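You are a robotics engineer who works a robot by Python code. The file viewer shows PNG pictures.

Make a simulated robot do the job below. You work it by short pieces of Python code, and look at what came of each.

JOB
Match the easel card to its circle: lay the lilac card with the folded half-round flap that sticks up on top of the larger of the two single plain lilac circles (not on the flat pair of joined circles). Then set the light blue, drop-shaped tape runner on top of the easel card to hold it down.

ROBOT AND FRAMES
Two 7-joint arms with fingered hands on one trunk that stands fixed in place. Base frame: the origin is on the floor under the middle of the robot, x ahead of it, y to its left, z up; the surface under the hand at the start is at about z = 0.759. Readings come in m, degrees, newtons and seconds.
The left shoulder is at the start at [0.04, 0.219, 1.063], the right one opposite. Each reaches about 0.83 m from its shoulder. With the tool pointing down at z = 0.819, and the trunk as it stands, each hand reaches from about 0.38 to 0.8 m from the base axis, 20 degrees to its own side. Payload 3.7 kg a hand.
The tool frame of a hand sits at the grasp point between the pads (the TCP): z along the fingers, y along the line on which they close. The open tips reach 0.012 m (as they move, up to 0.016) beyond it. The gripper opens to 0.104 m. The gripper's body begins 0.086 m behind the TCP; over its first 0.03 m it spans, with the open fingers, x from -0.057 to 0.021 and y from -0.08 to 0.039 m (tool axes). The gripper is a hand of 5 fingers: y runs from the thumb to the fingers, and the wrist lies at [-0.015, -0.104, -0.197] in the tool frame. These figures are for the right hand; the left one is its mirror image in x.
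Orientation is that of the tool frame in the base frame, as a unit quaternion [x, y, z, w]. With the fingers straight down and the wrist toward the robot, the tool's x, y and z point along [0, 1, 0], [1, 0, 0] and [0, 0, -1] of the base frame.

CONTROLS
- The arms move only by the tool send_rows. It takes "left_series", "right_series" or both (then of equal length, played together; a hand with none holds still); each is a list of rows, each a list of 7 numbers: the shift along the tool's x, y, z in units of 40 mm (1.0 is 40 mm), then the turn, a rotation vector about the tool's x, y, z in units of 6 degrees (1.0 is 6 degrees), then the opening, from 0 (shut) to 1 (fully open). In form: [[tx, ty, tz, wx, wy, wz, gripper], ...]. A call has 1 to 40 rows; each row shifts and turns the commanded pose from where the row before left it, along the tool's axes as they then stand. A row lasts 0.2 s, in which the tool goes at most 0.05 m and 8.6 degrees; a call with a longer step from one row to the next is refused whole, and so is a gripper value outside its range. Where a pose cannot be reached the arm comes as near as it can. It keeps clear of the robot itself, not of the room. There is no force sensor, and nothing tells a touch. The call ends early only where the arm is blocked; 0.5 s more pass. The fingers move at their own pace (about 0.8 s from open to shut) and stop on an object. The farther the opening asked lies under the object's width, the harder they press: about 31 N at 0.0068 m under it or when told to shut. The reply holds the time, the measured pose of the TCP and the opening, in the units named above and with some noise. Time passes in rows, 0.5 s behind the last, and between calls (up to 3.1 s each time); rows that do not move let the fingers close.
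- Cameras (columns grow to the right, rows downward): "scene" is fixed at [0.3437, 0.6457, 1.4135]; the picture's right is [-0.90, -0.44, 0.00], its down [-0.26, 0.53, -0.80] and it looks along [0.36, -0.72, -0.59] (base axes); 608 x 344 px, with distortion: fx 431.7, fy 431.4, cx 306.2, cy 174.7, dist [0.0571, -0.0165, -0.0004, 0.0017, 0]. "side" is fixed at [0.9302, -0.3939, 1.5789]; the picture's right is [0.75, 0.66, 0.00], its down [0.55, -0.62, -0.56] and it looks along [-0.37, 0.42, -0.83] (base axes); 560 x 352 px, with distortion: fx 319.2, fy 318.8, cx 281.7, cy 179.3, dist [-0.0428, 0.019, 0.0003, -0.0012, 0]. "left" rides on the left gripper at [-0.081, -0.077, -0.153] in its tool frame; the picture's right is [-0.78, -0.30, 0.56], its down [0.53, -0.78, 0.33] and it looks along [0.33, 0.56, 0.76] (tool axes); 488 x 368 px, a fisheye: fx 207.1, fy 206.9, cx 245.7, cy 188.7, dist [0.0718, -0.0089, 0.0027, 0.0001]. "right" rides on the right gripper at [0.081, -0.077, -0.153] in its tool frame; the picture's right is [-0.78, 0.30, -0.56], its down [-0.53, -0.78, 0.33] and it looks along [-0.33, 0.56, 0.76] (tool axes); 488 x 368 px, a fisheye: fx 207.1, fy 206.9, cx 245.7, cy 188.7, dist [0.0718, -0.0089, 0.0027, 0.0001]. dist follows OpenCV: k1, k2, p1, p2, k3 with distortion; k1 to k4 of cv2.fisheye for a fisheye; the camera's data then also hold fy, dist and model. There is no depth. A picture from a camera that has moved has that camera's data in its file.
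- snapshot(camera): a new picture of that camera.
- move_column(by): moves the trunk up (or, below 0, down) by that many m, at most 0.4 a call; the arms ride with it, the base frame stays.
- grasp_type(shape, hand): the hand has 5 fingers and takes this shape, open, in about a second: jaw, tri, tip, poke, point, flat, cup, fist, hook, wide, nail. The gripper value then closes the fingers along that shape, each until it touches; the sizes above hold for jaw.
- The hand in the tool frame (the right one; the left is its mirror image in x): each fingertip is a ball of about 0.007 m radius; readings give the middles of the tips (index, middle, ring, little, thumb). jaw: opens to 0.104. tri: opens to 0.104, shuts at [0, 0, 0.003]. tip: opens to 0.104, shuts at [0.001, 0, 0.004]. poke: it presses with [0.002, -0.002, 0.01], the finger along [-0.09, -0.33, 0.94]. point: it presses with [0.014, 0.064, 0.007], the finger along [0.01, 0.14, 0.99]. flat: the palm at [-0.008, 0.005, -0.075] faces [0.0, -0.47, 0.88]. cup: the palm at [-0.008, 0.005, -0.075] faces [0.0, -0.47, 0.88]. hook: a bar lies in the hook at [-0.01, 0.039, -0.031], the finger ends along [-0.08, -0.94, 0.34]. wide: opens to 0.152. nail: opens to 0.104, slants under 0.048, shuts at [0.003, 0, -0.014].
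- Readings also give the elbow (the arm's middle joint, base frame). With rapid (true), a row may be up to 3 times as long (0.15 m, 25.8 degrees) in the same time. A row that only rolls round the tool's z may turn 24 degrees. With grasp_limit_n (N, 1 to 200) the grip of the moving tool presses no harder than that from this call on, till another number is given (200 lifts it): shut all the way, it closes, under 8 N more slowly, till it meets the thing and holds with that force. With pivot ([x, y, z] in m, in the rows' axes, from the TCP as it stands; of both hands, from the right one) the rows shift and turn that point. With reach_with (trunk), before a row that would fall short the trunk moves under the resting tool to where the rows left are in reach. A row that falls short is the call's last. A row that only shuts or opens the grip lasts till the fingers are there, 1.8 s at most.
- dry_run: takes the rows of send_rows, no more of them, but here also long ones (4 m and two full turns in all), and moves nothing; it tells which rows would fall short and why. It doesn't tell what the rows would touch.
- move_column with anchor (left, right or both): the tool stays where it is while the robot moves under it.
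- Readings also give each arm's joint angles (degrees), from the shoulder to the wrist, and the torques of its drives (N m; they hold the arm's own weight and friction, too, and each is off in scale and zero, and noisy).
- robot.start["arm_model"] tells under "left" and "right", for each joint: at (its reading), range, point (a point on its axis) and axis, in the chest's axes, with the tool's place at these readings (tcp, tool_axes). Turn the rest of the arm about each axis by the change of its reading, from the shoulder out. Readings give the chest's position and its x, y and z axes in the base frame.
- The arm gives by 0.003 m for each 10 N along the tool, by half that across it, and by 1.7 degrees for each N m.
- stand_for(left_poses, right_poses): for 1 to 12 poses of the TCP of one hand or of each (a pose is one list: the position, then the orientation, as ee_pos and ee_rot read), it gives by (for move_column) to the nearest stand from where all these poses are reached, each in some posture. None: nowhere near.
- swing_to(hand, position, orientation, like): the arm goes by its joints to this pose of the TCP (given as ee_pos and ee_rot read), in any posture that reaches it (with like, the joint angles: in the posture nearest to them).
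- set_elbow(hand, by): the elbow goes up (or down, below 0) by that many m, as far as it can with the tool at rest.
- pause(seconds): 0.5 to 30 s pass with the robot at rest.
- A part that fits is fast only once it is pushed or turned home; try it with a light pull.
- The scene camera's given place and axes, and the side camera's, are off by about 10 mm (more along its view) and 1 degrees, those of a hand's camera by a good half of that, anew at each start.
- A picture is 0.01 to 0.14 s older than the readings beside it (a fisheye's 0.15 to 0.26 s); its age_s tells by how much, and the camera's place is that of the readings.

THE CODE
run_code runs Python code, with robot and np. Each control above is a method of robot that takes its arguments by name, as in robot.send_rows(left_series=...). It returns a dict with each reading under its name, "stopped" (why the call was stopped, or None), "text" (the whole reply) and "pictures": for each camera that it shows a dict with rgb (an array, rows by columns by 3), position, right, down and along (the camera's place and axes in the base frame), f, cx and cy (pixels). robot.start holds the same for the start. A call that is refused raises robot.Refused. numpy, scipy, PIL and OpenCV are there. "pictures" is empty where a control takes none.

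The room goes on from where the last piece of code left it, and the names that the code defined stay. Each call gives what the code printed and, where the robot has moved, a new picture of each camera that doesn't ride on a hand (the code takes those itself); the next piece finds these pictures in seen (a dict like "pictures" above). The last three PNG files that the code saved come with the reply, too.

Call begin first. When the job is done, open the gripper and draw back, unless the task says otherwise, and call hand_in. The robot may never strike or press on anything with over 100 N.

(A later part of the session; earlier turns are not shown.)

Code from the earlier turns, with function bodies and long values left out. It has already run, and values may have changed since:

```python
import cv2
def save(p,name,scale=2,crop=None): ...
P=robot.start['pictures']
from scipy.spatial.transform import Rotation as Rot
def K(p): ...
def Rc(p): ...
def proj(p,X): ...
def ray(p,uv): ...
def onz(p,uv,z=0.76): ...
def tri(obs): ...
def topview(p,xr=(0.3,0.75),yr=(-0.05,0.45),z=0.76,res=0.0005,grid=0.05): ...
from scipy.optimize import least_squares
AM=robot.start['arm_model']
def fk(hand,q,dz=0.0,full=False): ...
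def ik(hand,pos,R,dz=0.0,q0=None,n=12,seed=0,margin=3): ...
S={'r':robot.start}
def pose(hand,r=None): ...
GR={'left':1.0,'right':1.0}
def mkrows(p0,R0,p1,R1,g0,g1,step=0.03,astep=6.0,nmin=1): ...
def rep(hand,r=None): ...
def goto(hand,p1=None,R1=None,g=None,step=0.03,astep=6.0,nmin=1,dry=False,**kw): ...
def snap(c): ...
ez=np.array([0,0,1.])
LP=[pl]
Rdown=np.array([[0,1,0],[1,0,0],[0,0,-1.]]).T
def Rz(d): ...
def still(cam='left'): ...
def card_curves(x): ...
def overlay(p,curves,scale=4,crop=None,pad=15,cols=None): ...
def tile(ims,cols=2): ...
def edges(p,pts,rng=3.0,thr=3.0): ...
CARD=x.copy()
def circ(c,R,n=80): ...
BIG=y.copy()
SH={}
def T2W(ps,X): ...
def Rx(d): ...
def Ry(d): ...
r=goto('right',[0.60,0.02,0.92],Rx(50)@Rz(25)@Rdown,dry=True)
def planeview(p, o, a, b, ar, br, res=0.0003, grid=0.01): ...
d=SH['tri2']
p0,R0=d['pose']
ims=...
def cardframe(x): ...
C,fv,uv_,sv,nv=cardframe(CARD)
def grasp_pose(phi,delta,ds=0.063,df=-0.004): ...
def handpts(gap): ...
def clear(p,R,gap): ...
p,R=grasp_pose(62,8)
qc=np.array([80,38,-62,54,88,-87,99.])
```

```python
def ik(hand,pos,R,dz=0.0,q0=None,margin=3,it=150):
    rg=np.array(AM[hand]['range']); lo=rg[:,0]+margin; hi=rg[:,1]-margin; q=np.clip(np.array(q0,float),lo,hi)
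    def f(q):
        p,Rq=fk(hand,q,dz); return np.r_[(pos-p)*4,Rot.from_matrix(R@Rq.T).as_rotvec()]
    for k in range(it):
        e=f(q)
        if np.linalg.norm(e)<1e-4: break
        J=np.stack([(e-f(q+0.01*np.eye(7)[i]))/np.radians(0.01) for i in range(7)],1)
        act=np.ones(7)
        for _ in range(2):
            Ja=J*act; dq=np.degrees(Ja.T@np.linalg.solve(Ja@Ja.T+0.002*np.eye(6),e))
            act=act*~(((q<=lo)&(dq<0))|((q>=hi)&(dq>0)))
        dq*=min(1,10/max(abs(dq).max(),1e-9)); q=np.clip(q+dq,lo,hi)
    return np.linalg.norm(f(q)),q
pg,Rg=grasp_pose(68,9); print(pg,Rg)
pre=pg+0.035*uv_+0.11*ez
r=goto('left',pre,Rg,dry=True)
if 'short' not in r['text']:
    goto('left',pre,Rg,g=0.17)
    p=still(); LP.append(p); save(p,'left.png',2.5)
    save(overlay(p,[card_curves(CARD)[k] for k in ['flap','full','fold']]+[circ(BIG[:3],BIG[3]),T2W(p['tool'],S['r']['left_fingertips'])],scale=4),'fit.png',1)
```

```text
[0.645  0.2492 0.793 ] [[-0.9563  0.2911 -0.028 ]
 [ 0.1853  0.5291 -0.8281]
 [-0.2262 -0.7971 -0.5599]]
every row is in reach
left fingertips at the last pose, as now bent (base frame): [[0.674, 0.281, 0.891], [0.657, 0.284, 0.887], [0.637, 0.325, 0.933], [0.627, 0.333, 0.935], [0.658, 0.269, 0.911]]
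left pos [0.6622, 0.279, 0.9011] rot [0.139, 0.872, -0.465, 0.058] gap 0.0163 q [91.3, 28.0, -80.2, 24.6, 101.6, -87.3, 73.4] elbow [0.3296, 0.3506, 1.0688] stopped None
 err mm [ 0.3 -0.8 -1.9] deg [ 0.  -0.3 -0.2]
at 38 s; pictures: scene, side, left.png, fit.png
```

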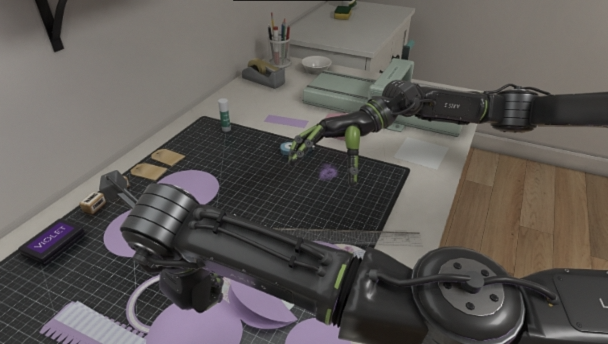

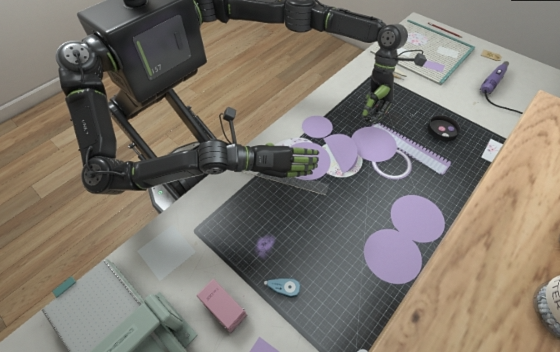

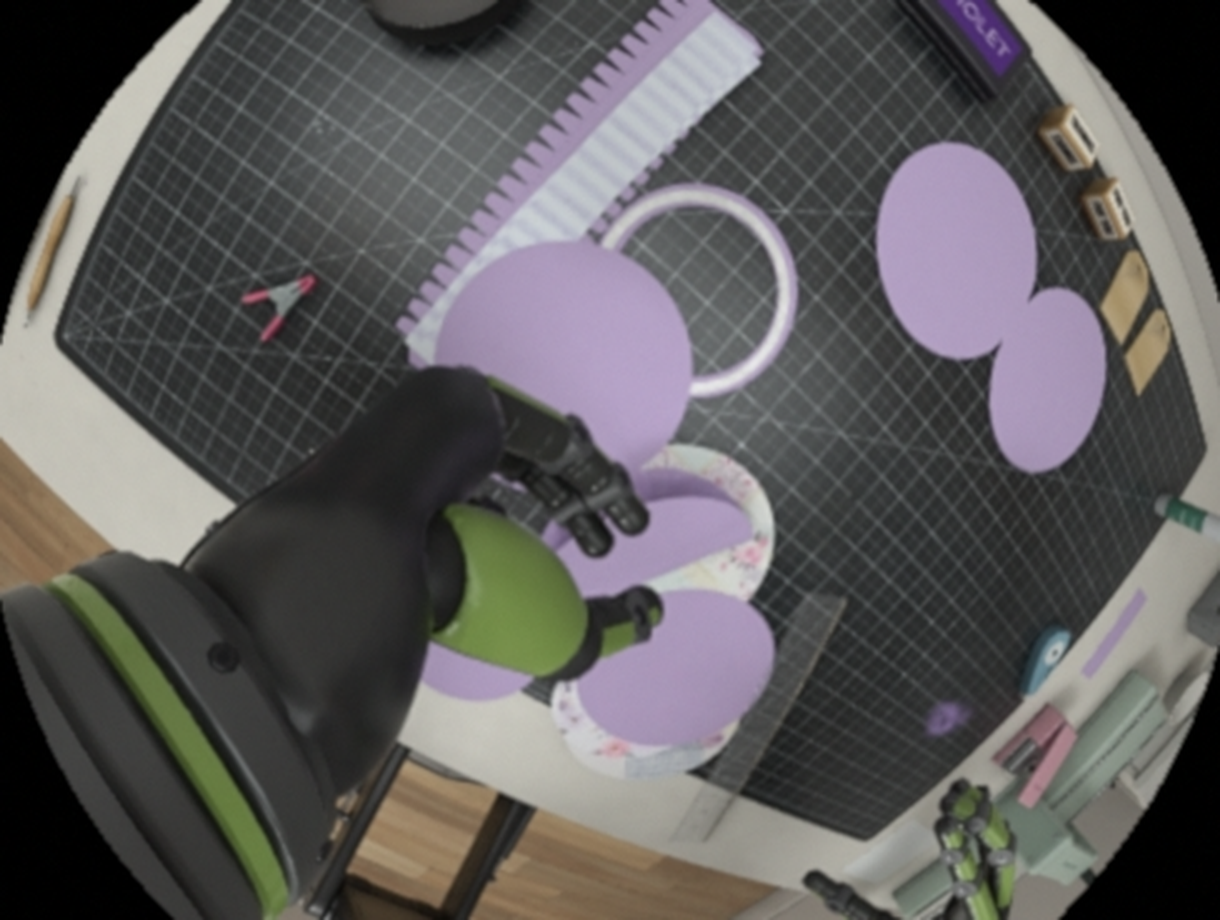

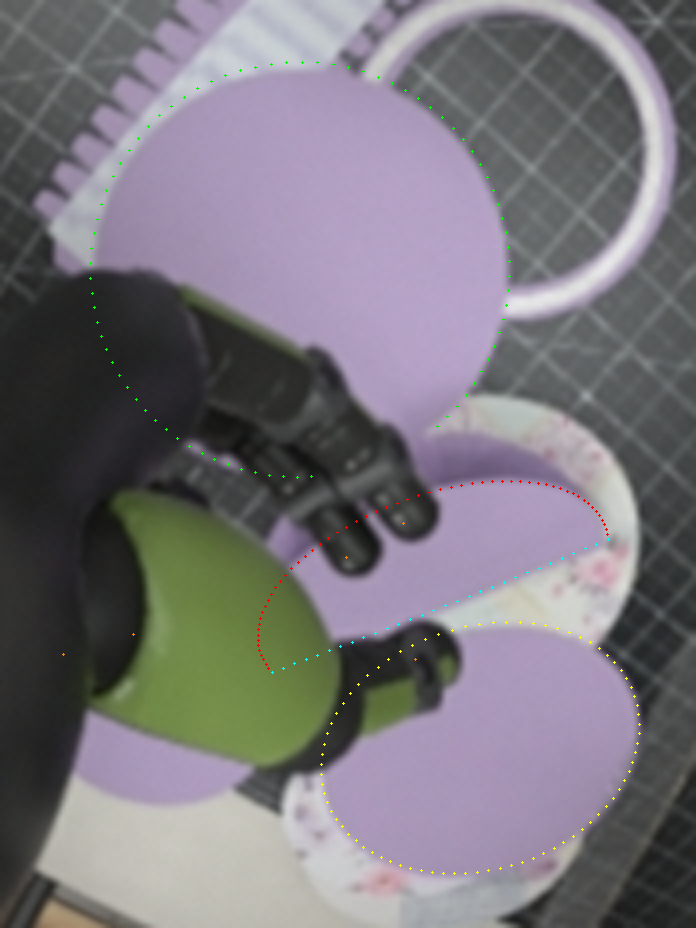

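```python
MT={'left':np.array([[-0.78,-0.30,0.56],[0.53,-0.78,0.33],[0.33,0.56,0.76]])}
MT['left']=Rc(P['left'])@pose('left',robot.start)[1]
def adj(p,m):
    q=dict(p); R=Rc(p); q['position']=p['position']+m[:3]@R
    R2=Rot.from_rotvec(m[3:6]).as_matrix()@R; q['right'],q['down'],q['along']=R2; return q
p=LP[-1]; tipsW=T2W(p['tool'],np.array([[-0.009,0.0158,0.0045],[0.009,0.0158,0.0045],[0,-0.0165,0.003]])); print(S['r']['left_fingertips'])
tipsW=T2W(p['tool'],np.array(S['r']['left_fingertips'])[[0,1,4]])
tipobs=proj(p,tipsW)+np.array([[2.5,-2.3],[2.3,-1.5],[4.0,-2.5]])
def model(x):
    cc=card_curves(x[:7]); 
    c2=x[:7].copy(); c2[2]=x[7]; c2[5]=x[8]; cc['full']=card_curves(c2)['full']
    cc['big']=circ(x[9:12],x[12]); cc['small']=circ(x[13:16],x[16]); cc['pa']=circ([x[17],x[18],x[19]],x[20]); cc['pb']=circ([x[21],x[22],x[19]],x[20])
    return cc
x0=np.r_[CARD,0.761,0.077,BIG,0.501,0.261,0.76,0.0535,0.944,0.174,0.76,0.077,0.947,0.027]
keys=['flap','full','fold','big','small','pa','pb']
def valid(p,e):
    ok=(e[:,0]>3)&(e[:,0]<484)&(e[:,1]>3)&(e[:,1]<364)&(np.hypot(e[:,0]-245.7,e[:,1]-188.7)<235)
    poly=np.array([(0,230),(70,220),(165,143),(200,145),(250,170),(265,215),(290,290),(270,305),(180,265),(140,330),(120,368),(0,368)],np.float32)
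    return ok&np.array([cv2.pointPolygonTest(poly,(float(a),float(b)),False)<0 for a,b in e])
def BA(views,x0,m0=None,rngs=(4,3,2,1.5)):
    nx=len(x0); z=np.r_[x0,np.zeros(6) if m0 is None else m0,np.zeros(6*len(views))]
    for rg in rngs:
        cams=lambda z:[adj(p,z[nx:nx+6]+z[nx+6+6*i:nx+12+6*i]) for i,p in enumerate(views)]
        cs=cams(z); cc=model(z[:nx]); E=[]
        for i,p in enumerate(cs):
            for k in keys:
                e,n,ok=edges(p,cc[k],rng=rg); E.append((i,k,e,n,ok&valid(p,e)))
        def res(z):
            cs=cams(z); cc=model(z[:nx])
            r=np.concatenate([(((proj(cs[i],cc[k])-e)*n).sum(1))[ok] for i,k,e,n,ok in E])
            r=np.sign(r)*np.sqrt(np.log1p((r/0.5)**2))*0.6
            t=(proj(adj(LP[4],z[nx:nx+6]),tipsW)-tipobs).ravel()/0.9
            pr=z[nx:nx+6]/np.r_[[.004]*3,[.008]*3]; pv=z[nx+6:]/np.tile(np.r_[[.0006]*3,[.002]*3],len(views))
            return np.r_[r,t,pr,pv]
        r=least_squares(res,z,x_scale=0.001,max_nfev=25); z=r.x
        print(np.round(r.cost,1),'mount mm',np.round(z[nx:nx+3]*1000,1),'deg',np.round(np.degrees(z[nx+3:nx+6]),2))
    return z[:nx],z[nx:nx+6],z[nx+6:].reshape(-1,6)
X,ML,pv=BA(LP,x0)
print('card',X[:9],np.degrees(X[3:5]));print('big',X[9:13],'small',X[13:17],'pair',X[17:]);print(pv*1000)
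print(proj(adj(LP[4],ML),tipsW)-tipobs)
```

```text
[[-0.0087, 0.0161, 0.004], [0.0088, 0.0164, 0.0041], [0.0249, -0.0072, -0.0539], [0.0362, -0.0078, -0.0621], [-0.0003, -0.0157, 0.0031]]
143.0 mount mm [-3.1  1.6 -0.5] deg [-0.01 -0.2  -0.13]
120.9 mount mm [-3.1  1.6 -0.6] deg [-0.01 -0.21 -0.14]
80.5 mount mm [-3.1  1.6 -0.6] deg [-0.02 -0.21 -0.15]
69.3 mount mm [-3.1  1.6 -0.6] deg [-0.03 -0.2  -0.15]
card [ 0.6189  0.1943  0.7627 -0.5014  0.4678  0.0802  0.1504  0.7633  0.0769] [-28.7278  26.8055]
big [0.5676 0.1207 0.7623 0.0778] small [0.4995 0.2619 0.7616 0.0538] pair [0.9395 0.173  0.7618 0.0775 0.945  0.0268]
[[ 0.0805 -0.0095  0.0279  0.2371 -1.695  -0.6049]
 [-0.0434  0.0327 -0.7086 -0.3094 -0.5699  1.2242]
 [-0.0086 -0.2058  0.0411  0.0941  0.0933 -0.0887]
 [-0.0303 -0.1118  0.4881 -0.2359  0.6011 -0.1588]
 [ 0.3121 -0.1851  0.2013 -0.9086  0.6315 -0.2361]]
[[ 0.1032  0.5913]
 [ 0.2505 -0.1134]
 [-1.0739  0.5939]]
at 38 s; pictures: none, as the robot has not moved
```

```python
CARD=X[:7].copy(); BIG=X[9:13].copy()
C,fv,uv_,sv,nv=cardframe(CARD)
pg,Rg=grasp_pose(68,9,ds=0.064,df=-0.002); print(pg,clear(pg,Rg,0.017))
pe=pg+0.034*sv
r=goto('left',pe,Rg,dry=True)
goto('left',pe+0.04*ez,Rg,step=0.02)
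goto('left',pe,Rg,step=0.008)
def lookL(name='fit.png',scale=6,crop=(170,110,350,290),extra=[]):
    p=still(); q=adj(p,ML); cc=model(X)
    save(overlay(q,[cc[k] for k in ['flap','full','fold','big']]+[T2W(p['tool'],S['r']['left_fingertips'])]+extra,scale=scale,crop=crop),name,1); return p
p=lookL(); LP.append(p); print(clear(*pose('left'),0.017), S['r']['left_joint torques'])
```

```text
[0.6447 0.2487 0.7938] [6.6 7.9 8.9]
every row is in reach
left fingertips at the last pose, as now bent (base frame): [[0.671, 0.278, 0.797], [0.654, 0.282, 0.793], [0.634, 0.322, 0.84], [0.624, 0.33, 0.842], [0.654, 0.264, 0.821]]
left pos [0.6576, 0.2755, 0.8489] rot [0.132, 0.868, -0.476, 0.051] gap 0.0163 q [85.6, 28.4, -78.3, 25.4, 101.5, -83.8, 72.6] elbow [0.3289, 0.3538, 1.041] stopped None
 err mm [-1.7  0.2 -0.2] deg [-0.   0.3 -0.1]
left pos [0.6588, 0.2743, 0.8096] rot [0.13, 0.869, -0.473, 0.056] gap 0.0163 q [81.6, 27.5, -77.2, 23.9, 100.8, -80.0, 70.8] elbow [0.327, 0.3471, 1.0228] stopped None
 err mm [-0.5 -1.   0.5] deg [ 0.2 -0.1  0.4]
[22.6 14.9 15.8] [17.36, 1.12, 2.61, 0.68, 0.32, 0.24, -0.01]
at 41 s; pictures: scene, side, fit.png
```

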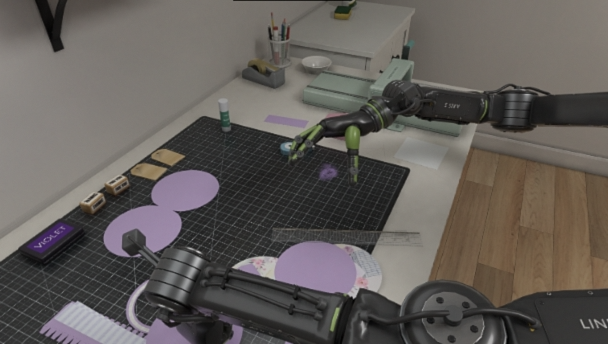

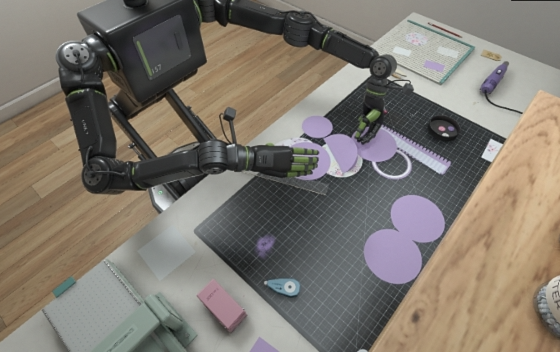

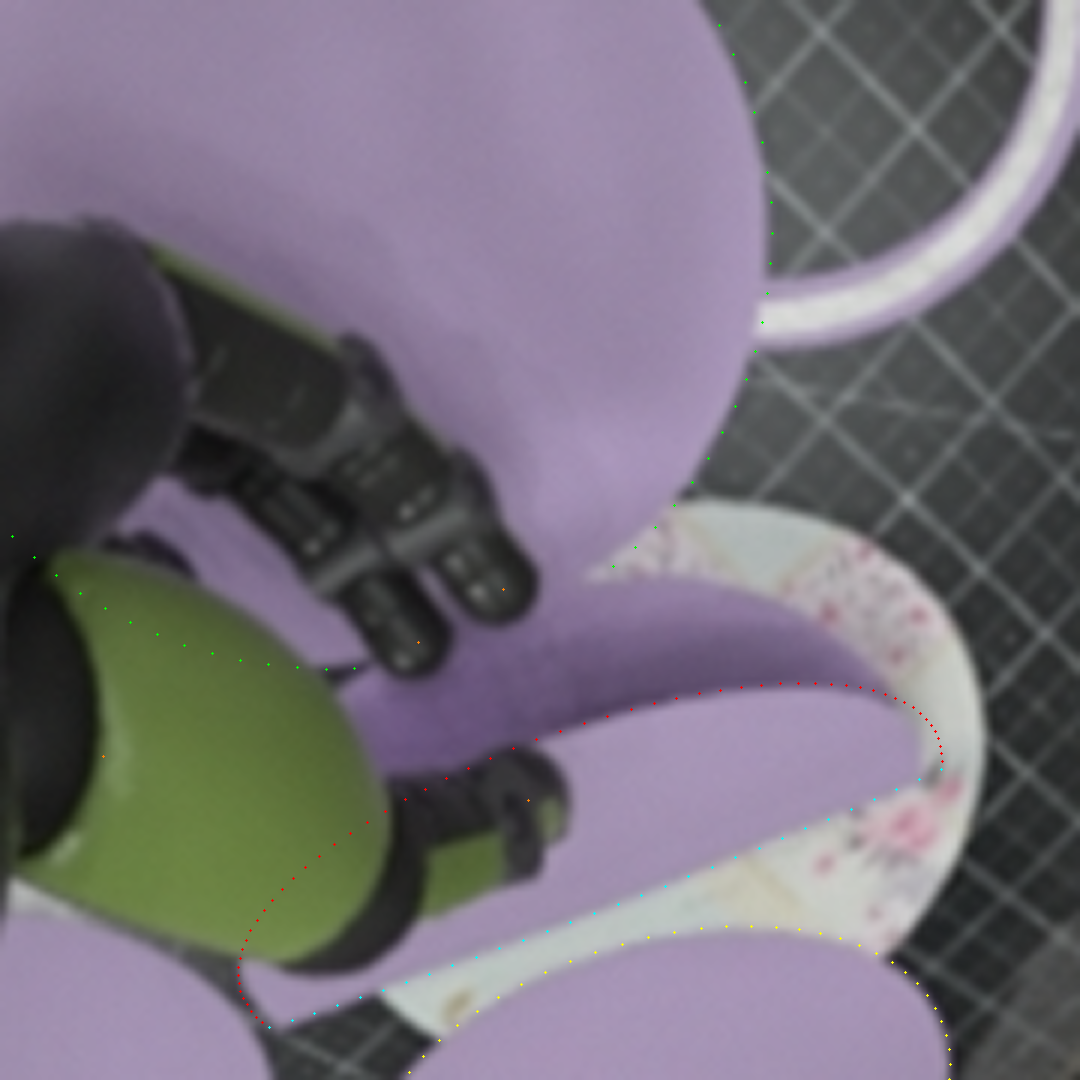

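```python
goto('left',pg+0.016*sv+0.001*nv,Rg,step=0.004)
p=lookL('fit1.png',5); print(clear(*pose('left'),0.017), S['r']['left_joint torques'])
```

```text
left pos [0.653, 0.2606, 0.8025] rot [0.134, 0.867, -0.476, 0.054] gap 0.0163 q [80.0, 30.1, -77.0, 31.7, 100.3, -78.3, 75.2] elbow [0.3227, 0.3613, 1.0137] stopped None
 err mm [ 1.6 -0.2  0.6] deg [-0.1 -0.1 -0.1]
[15.3  7.6 10.3] [17.25, 1.38, 3.5, 0.66, 0.32, 0.29, -0.06]
at 43 s; pictures: scene, side, fit1.png
```

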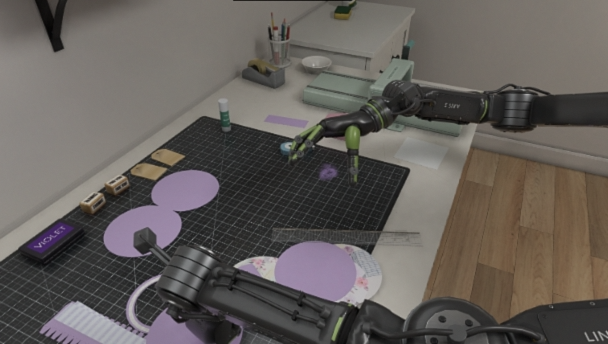

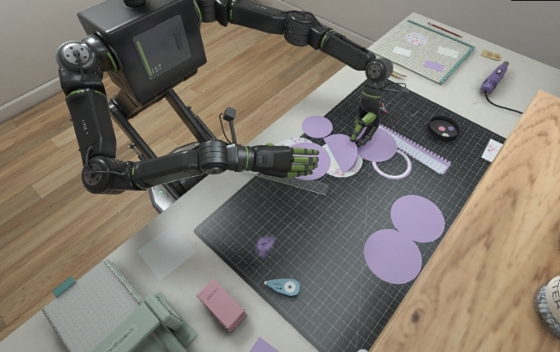

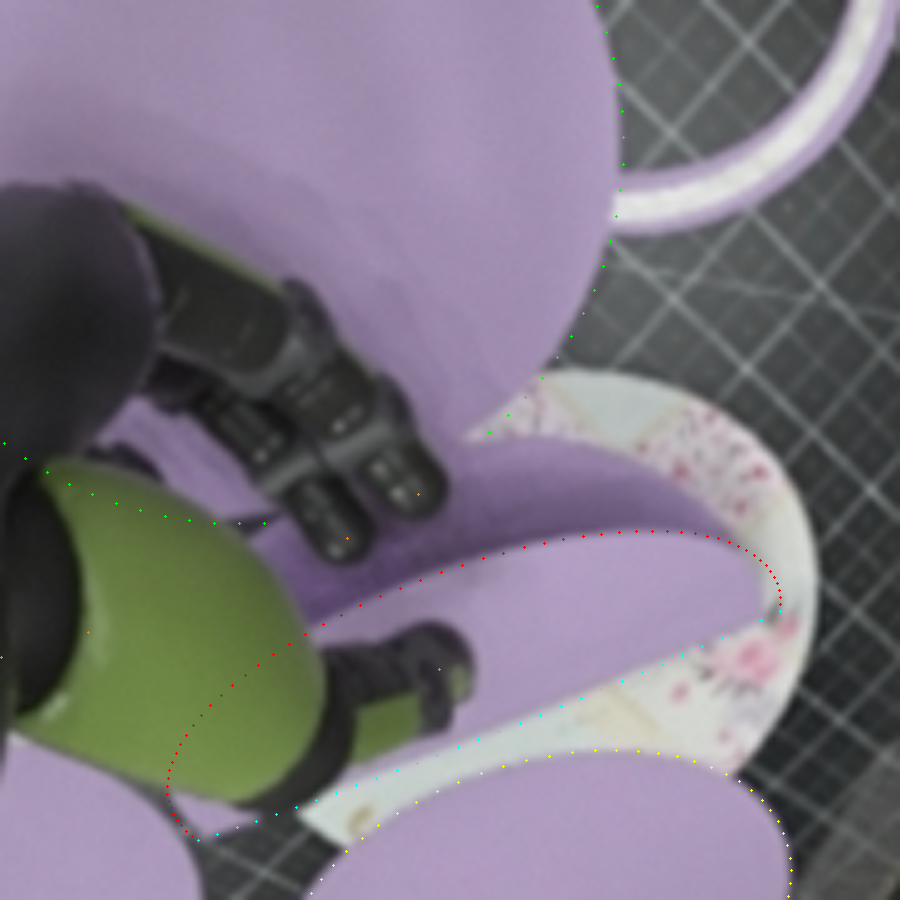

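```python
goto('left',pg+0.001*nv,Rg,step=0.003)
p=lookL('fit1.png',5); print(clear(*pose('left'),0.017), S['r']['left_joint torques'],S['r']['left_fingertips'])
q=snap('right'); save(q,'right.png',4,(80,140,320,330))
```

```text
left pos [0.6432, 0.2507, 0.7956] rot [0.134, 0.867, -0.477, 0.053] gap 0.0163 q [79.7, 33.4, -81.3, 40.1, 103.2, -75.0, 79.8] elbow [0.311, 0.3776, 1.0131] stopped None
 err mm [-1.3  2.4  0.9] deg [-0.2  0.  -0.2]
[ 8.4  6.5 10.3] [16.66, 1.47, 4.09, 0.27, 0.28, 0.3, -0.03] [[-0.0087, 0.0161, 0.004], [0.0088, 0.0164, 0.0041], [0.0249, -0.0072, -0.0539], [0.0362, -0.0078, -0.0621], [-0.0006, -0.017, 0.0033]]
at 45 s; pictures: scene, side, fit1.png, right.png
```

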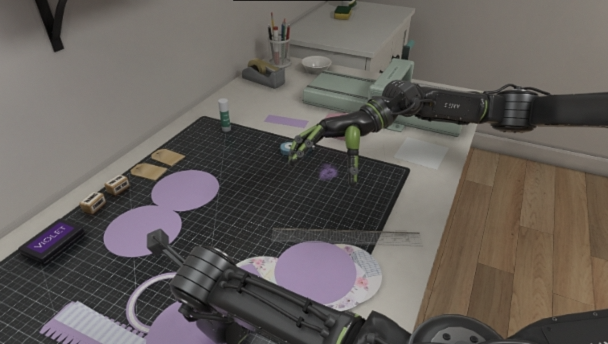

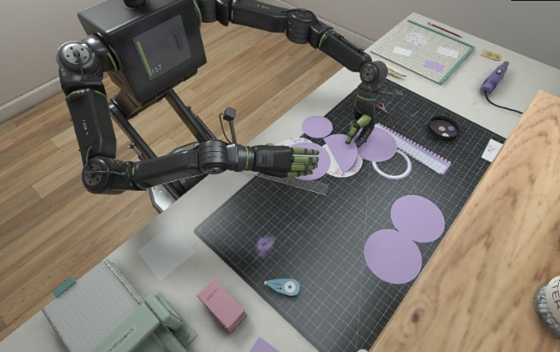

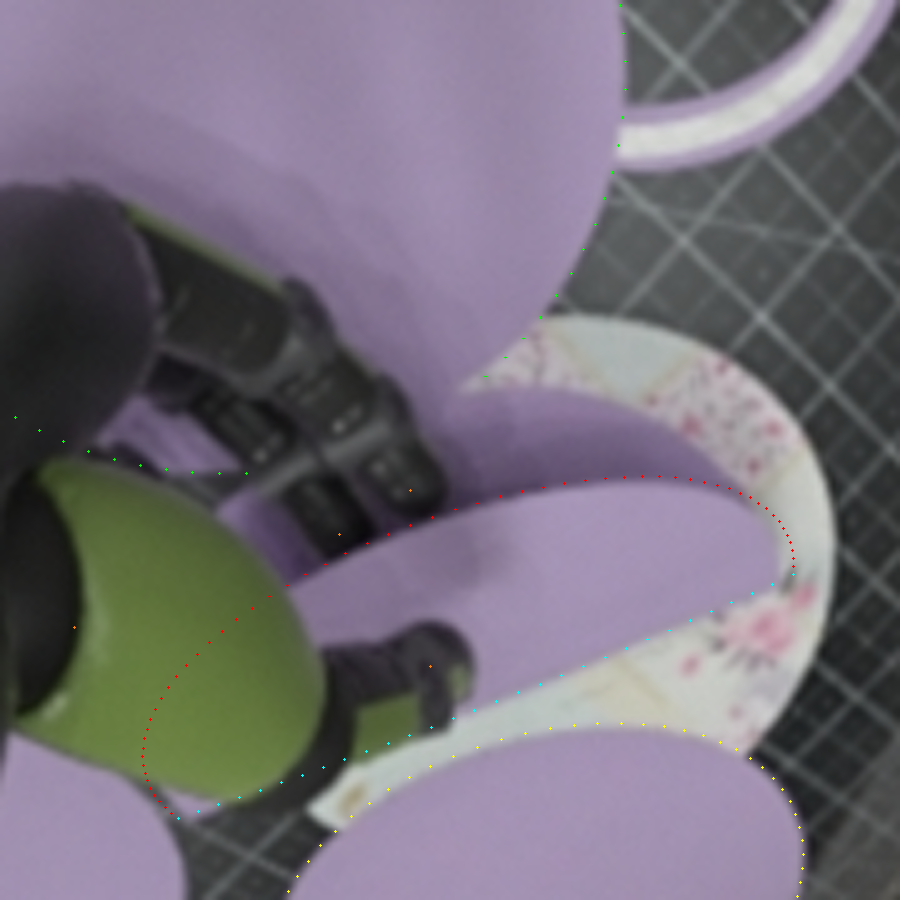

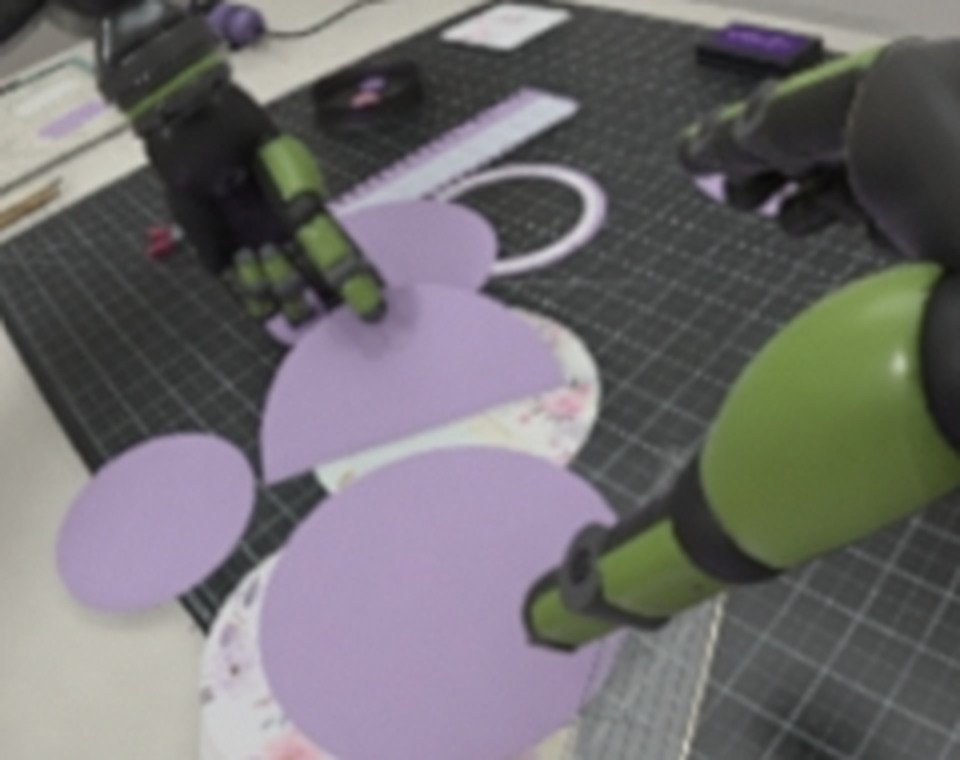

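```python
p0,R0=pose('left')
goto('left',p0-0.003*sv,R0,step=0.003)
goto('left',g=0.0,nmin=6,grasp_limit_n=15)
p=lookL('fit1.png',5); print(S['r']['left_finger_gap'],S['r']['left_joint torques'],S['r']['left_fingertips'])
q=snap('right'); save(q,'right.png',4,(80,140,320,330))
```

```text
left pos [0.6425, 0.2474, 0.7938] rot [0.134, 0.867, -0.477, 0.053] gap 0.0163 q [79.5, 33.6, -81.3, 40.9, 103.0, -74.7, 80.4] elbow [0.3111, 0.3791, 1.0097] stopped None
 err mm [ 0.7 -0.7 -0.4] deg [0. 0. 0.]
left pos [0.6425, 0.2475, 0.7935] rot [0.134, 0.867, -0.477, 0.053] gap 0.0048 q [79.4, 33.6, -81.3, 40.9, 103.0, -74.6, 80.4] elbow [0.3111, 0.3791, 1.0097] stopped None
 err mm [ 0.   0.1 -0.3] deg [0. 0. 0.]
0.0047 [16.9, 1.52, 4.29, 0.09, 0.19, 0.29, -0.02] [[-0.0089, 0.0081, 0.0035], [0.0087, 0.0069, 0.0013], [0.0247, -0.005, -0.0643], [0.037, -0.0066, -0.0702], [0.0001, -0.0026, 0.0007]]
at 49 s; pictures: scene, side, fit1.png, right.png
```

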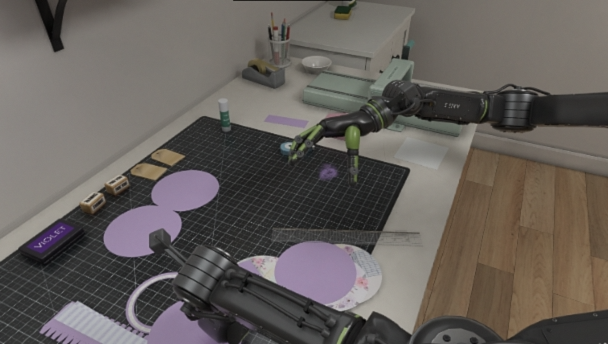

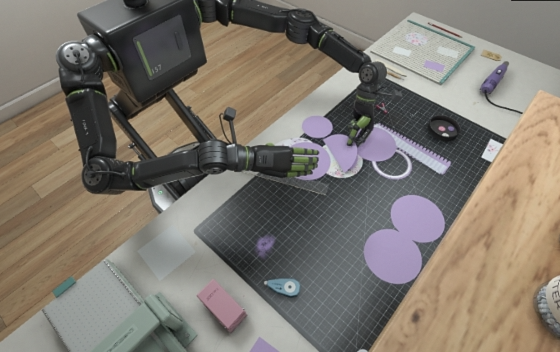

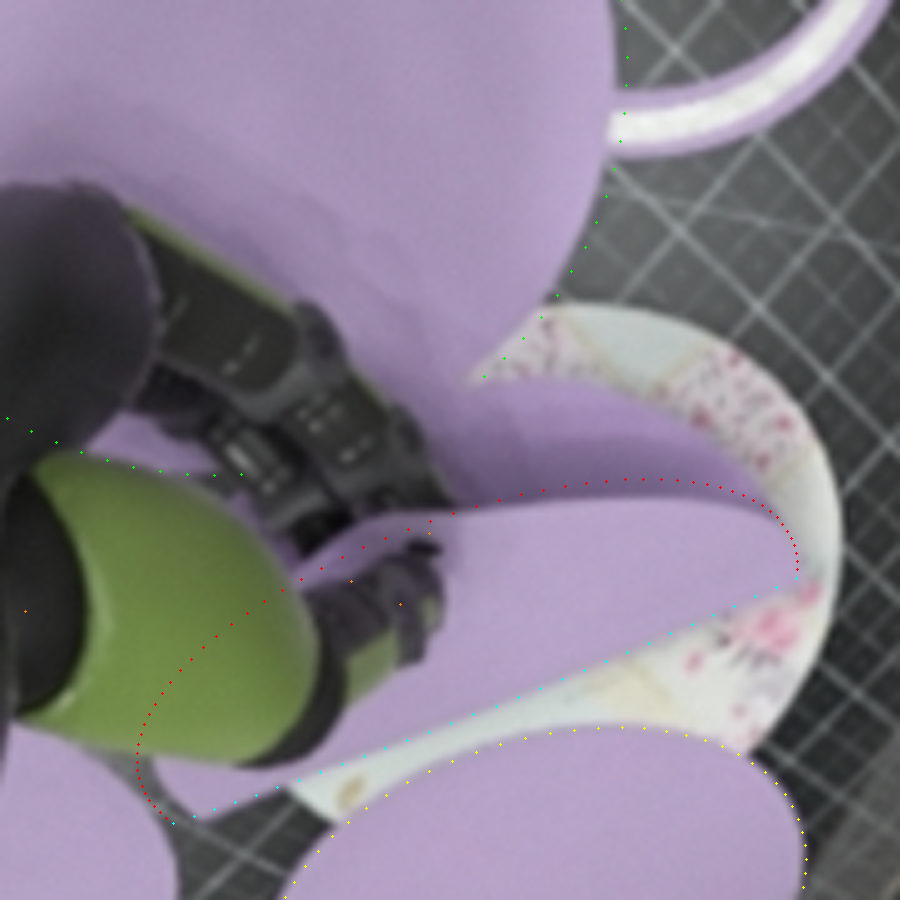

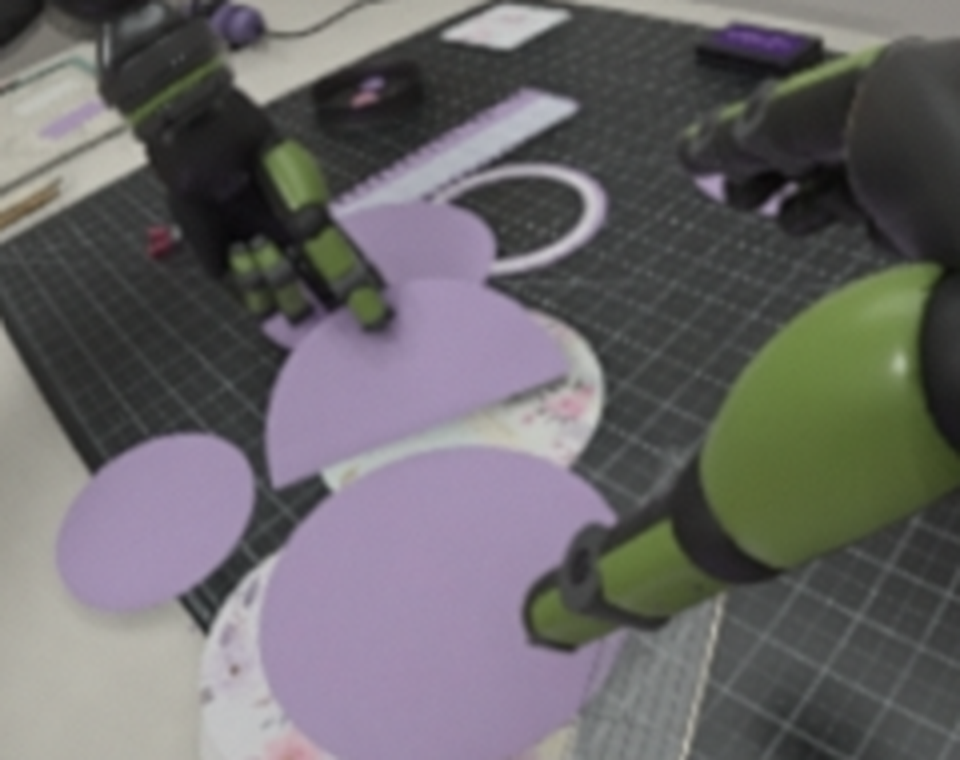

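```python
p0,R0=pose('left'); PG=(p0.copy(),R0.copy())
goto('left',p0+0.03*ez,R0,step=0.005)
p=still(); save(p,'left.png',2.5); print(S['r']['left_finger_gap'],S['r']['left_fingertips'])
q=snap('right'); save(q,'right.png',4,(80,120,320,330))
```

```text
left pos [0.6423, 0.2479, 0.8222] rot [0.135, 0.867, -0.477, 0.052] gap 0.0048 q [82.0, 34.4, -80.6, 42.6, 102.4, -77.4, 82.3] elbow [0.3095, 0.3805, 1.0258] stopped None
 err mm [-0.2  0.5 -1.2] deg [ 0.   0.  -0.2]
0.0048 [[-0.0071, 0.0075, 0.0031], [0.0087, 0.0069, 0.0013], [0.025, -0.0042, -0.0657], [0.037, -0.0066, -0.0702], [0.0001, -0.0026, 0.0007]]
at 52 s; pictures: scene, side, left.png, right.png
```

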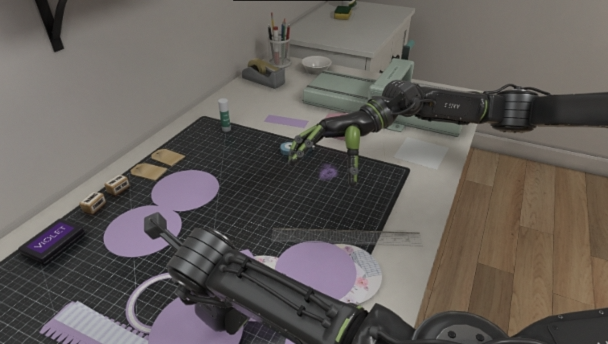

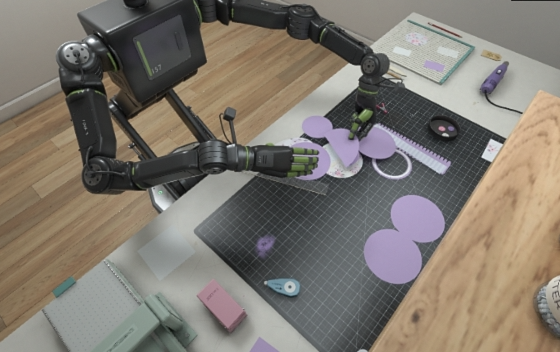

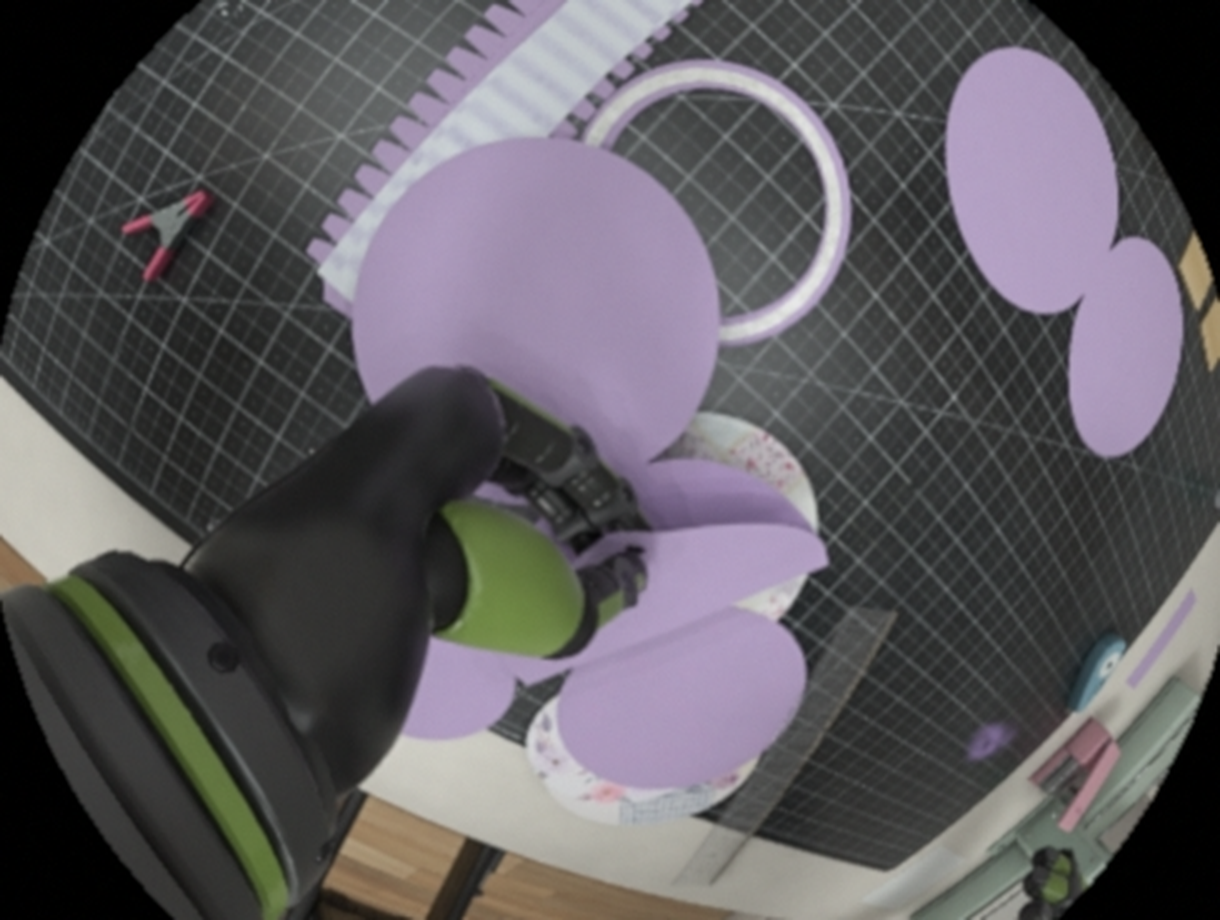

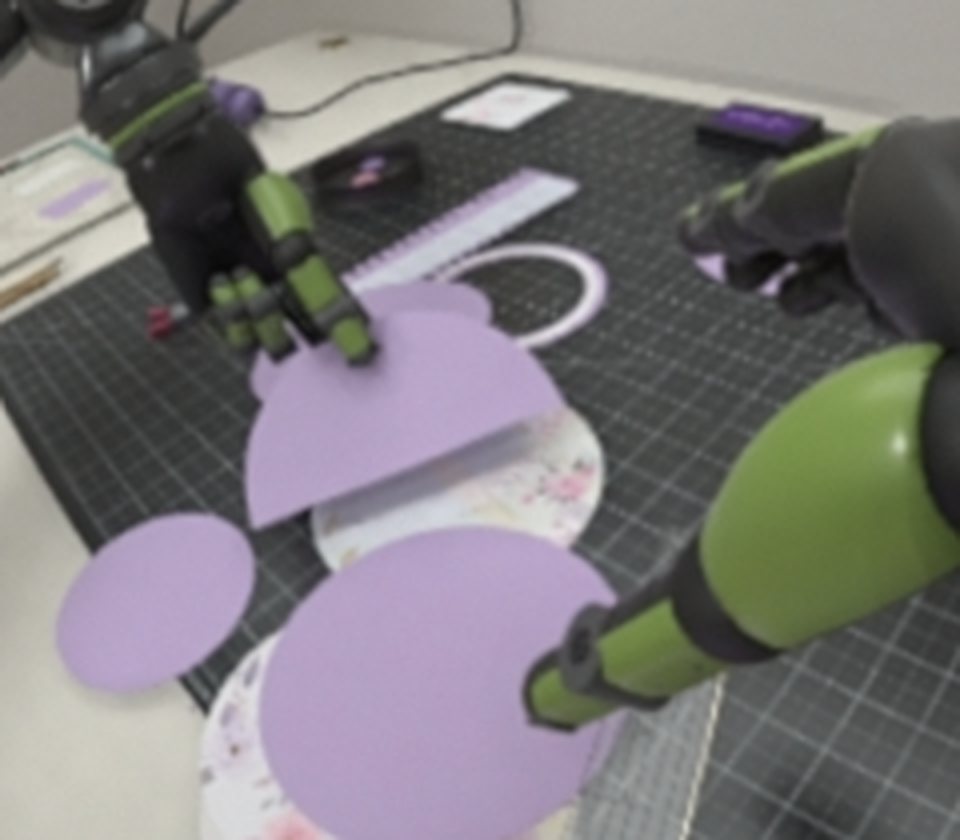

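```python
p0,R0=pose('left')
goto('left',p0+0.06*ez,R0,step=0.008)
p=still(); save(p,'left.png',2.5); print(S['r']['left_finger_gap'],S['r']['left_fingertips'])
q=snap('right'); save(q,'right.png',4,(80,90,320,330))
sd=snap('side'); save(sd,'side.png',6,(270,70,440,200))
HELD=[dict(left=p,right=q,side=sd,scene=snap('scene'),tool=pose('left'))]
```

```text
left pos [0.6425, 0.2461, 0.8819] rot [0.134, 0.867, -0.477, 0.053] gap 0.0048 q [87.4, 35.1, -79.0, 44.3, 101.5, -83.3, 85.4] elbow [0.3105, 0.389, 1.0504] stopped None
 err mm [ 0.  -1.7 -0.3] deg [0. 0. 0.]
0.0048 [[-0.0071, 0.0075, 0.0031], [0.0087, 0.0069, 0.0013], [0.025, -0.0042, -0.0657], [0.037, -0.0066, -0.0702], [0.0001, -0.0026, 0.0007]]
at 54 s; pictures: scene, side, left.png, right.png, side.png
```

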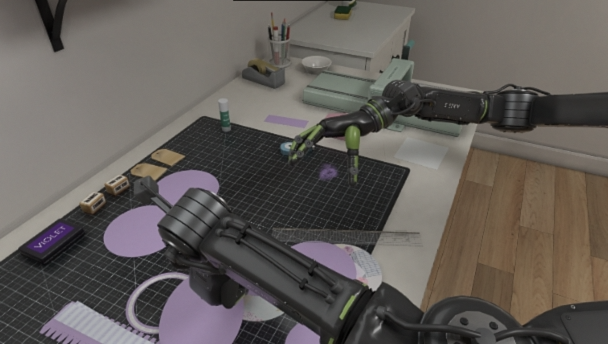

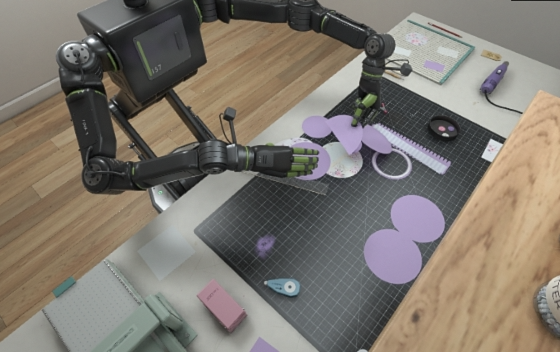

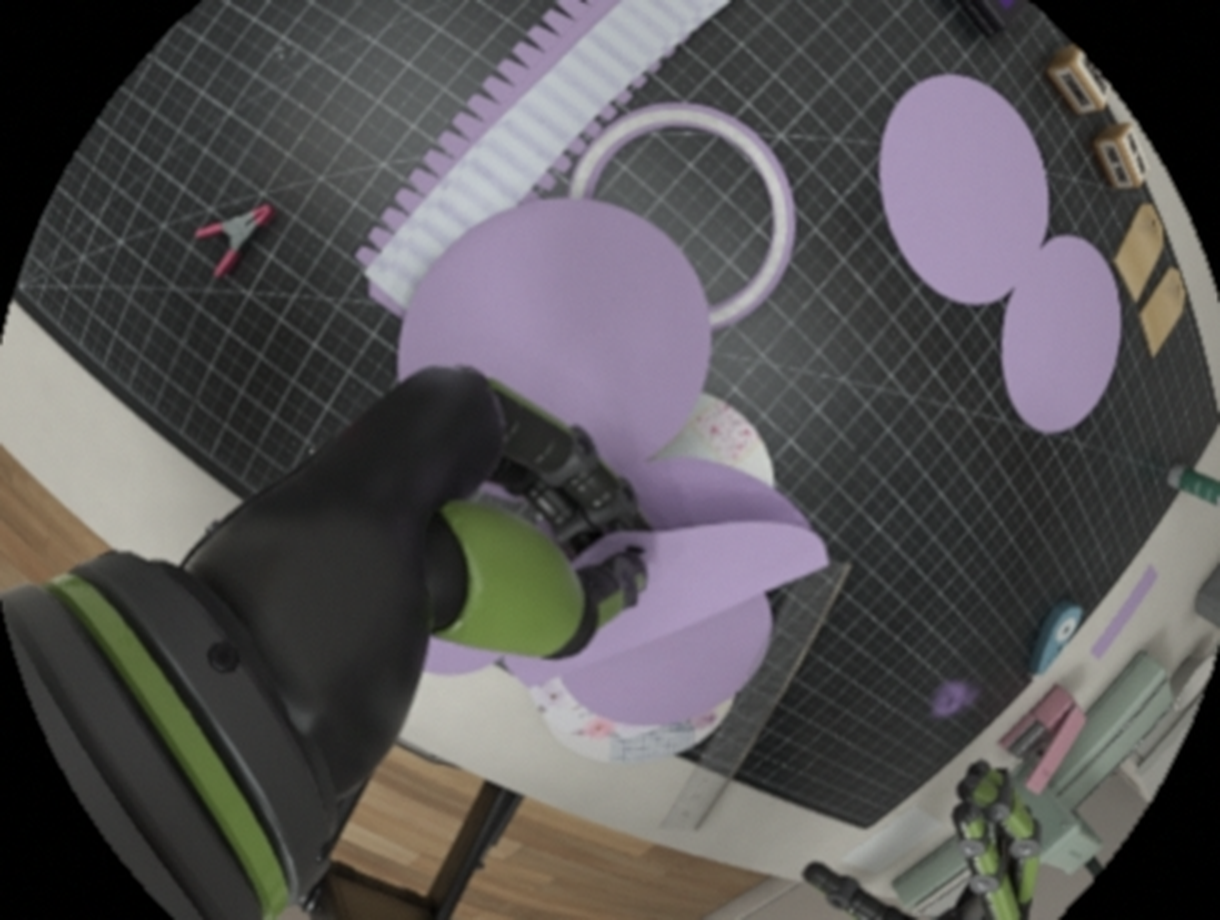

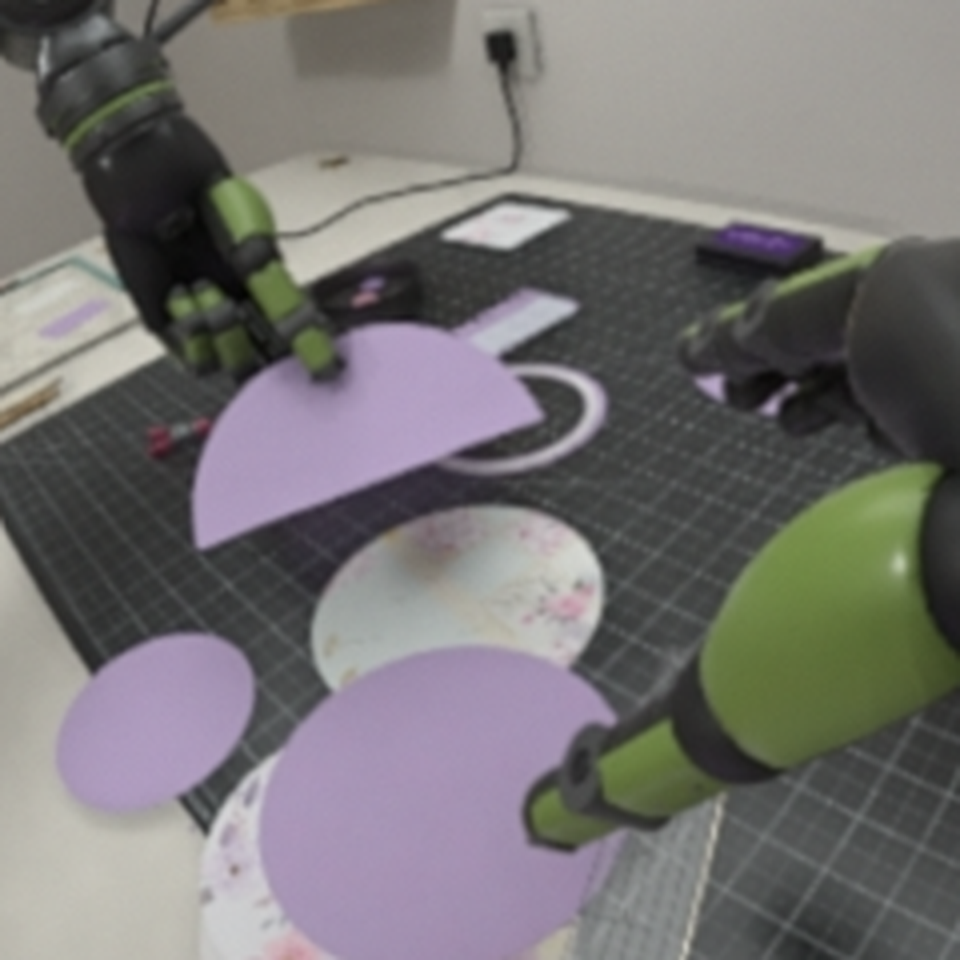

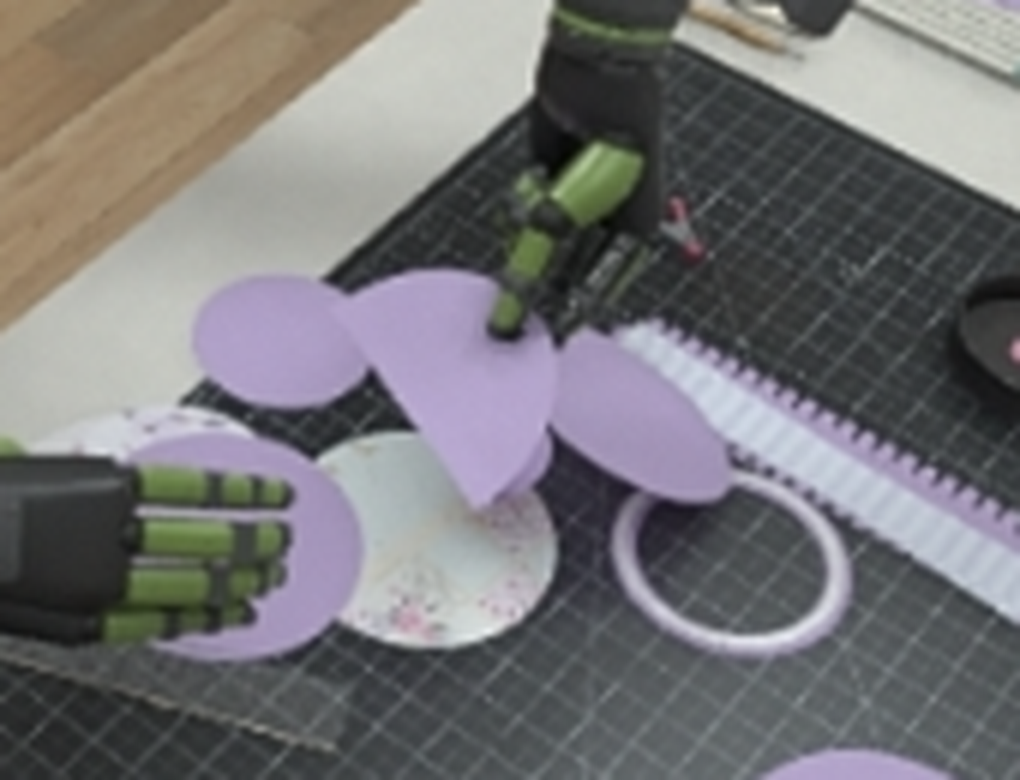

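```python
p0,R0=pose('left')
goto('left',p0+0.07*ez,R0,step=0.008)
robot.pause(seconds=1.0)
p=still(); save(p,'left.png',2); print(S['r']['left_finger_gap'],S['r']['left_fingertips'])
q=snap('right'); save(q,'right.png',4,(60,60,320,300))
sd=snap('side'); save(sd,'side.png',6,(270,60,440,200))
HELD.append(dict(left=p,right=q,side=sd,scene=snap('scene'),tool=pose('left')))
```

```text
left pos [0.6437, 0.2475, 0.9514] rot [0.135, 0.867, -0.477, 0.052] gap 0.0048 q [94.5, 33.3, -79.0, 40.6, 102.3, -90.1, 86.1] elbow [0.3145, 0.379, 1.0889] stopped None
 err mm [ 1.1  1.4 -0.4] deg [ 0.   0.  -0.2]
0.0048 [[-0.0071, 0.0075, 0.0031], [0.0087, 0.0069, 0.0013], [0.025, -0.0042, -0.0657], [0.037, -0.0066, -0.0702], [0.0001, -0.0026, 0.0007]]
at 58 s; pictures: scene, side, left.png, right.png, side.png
```

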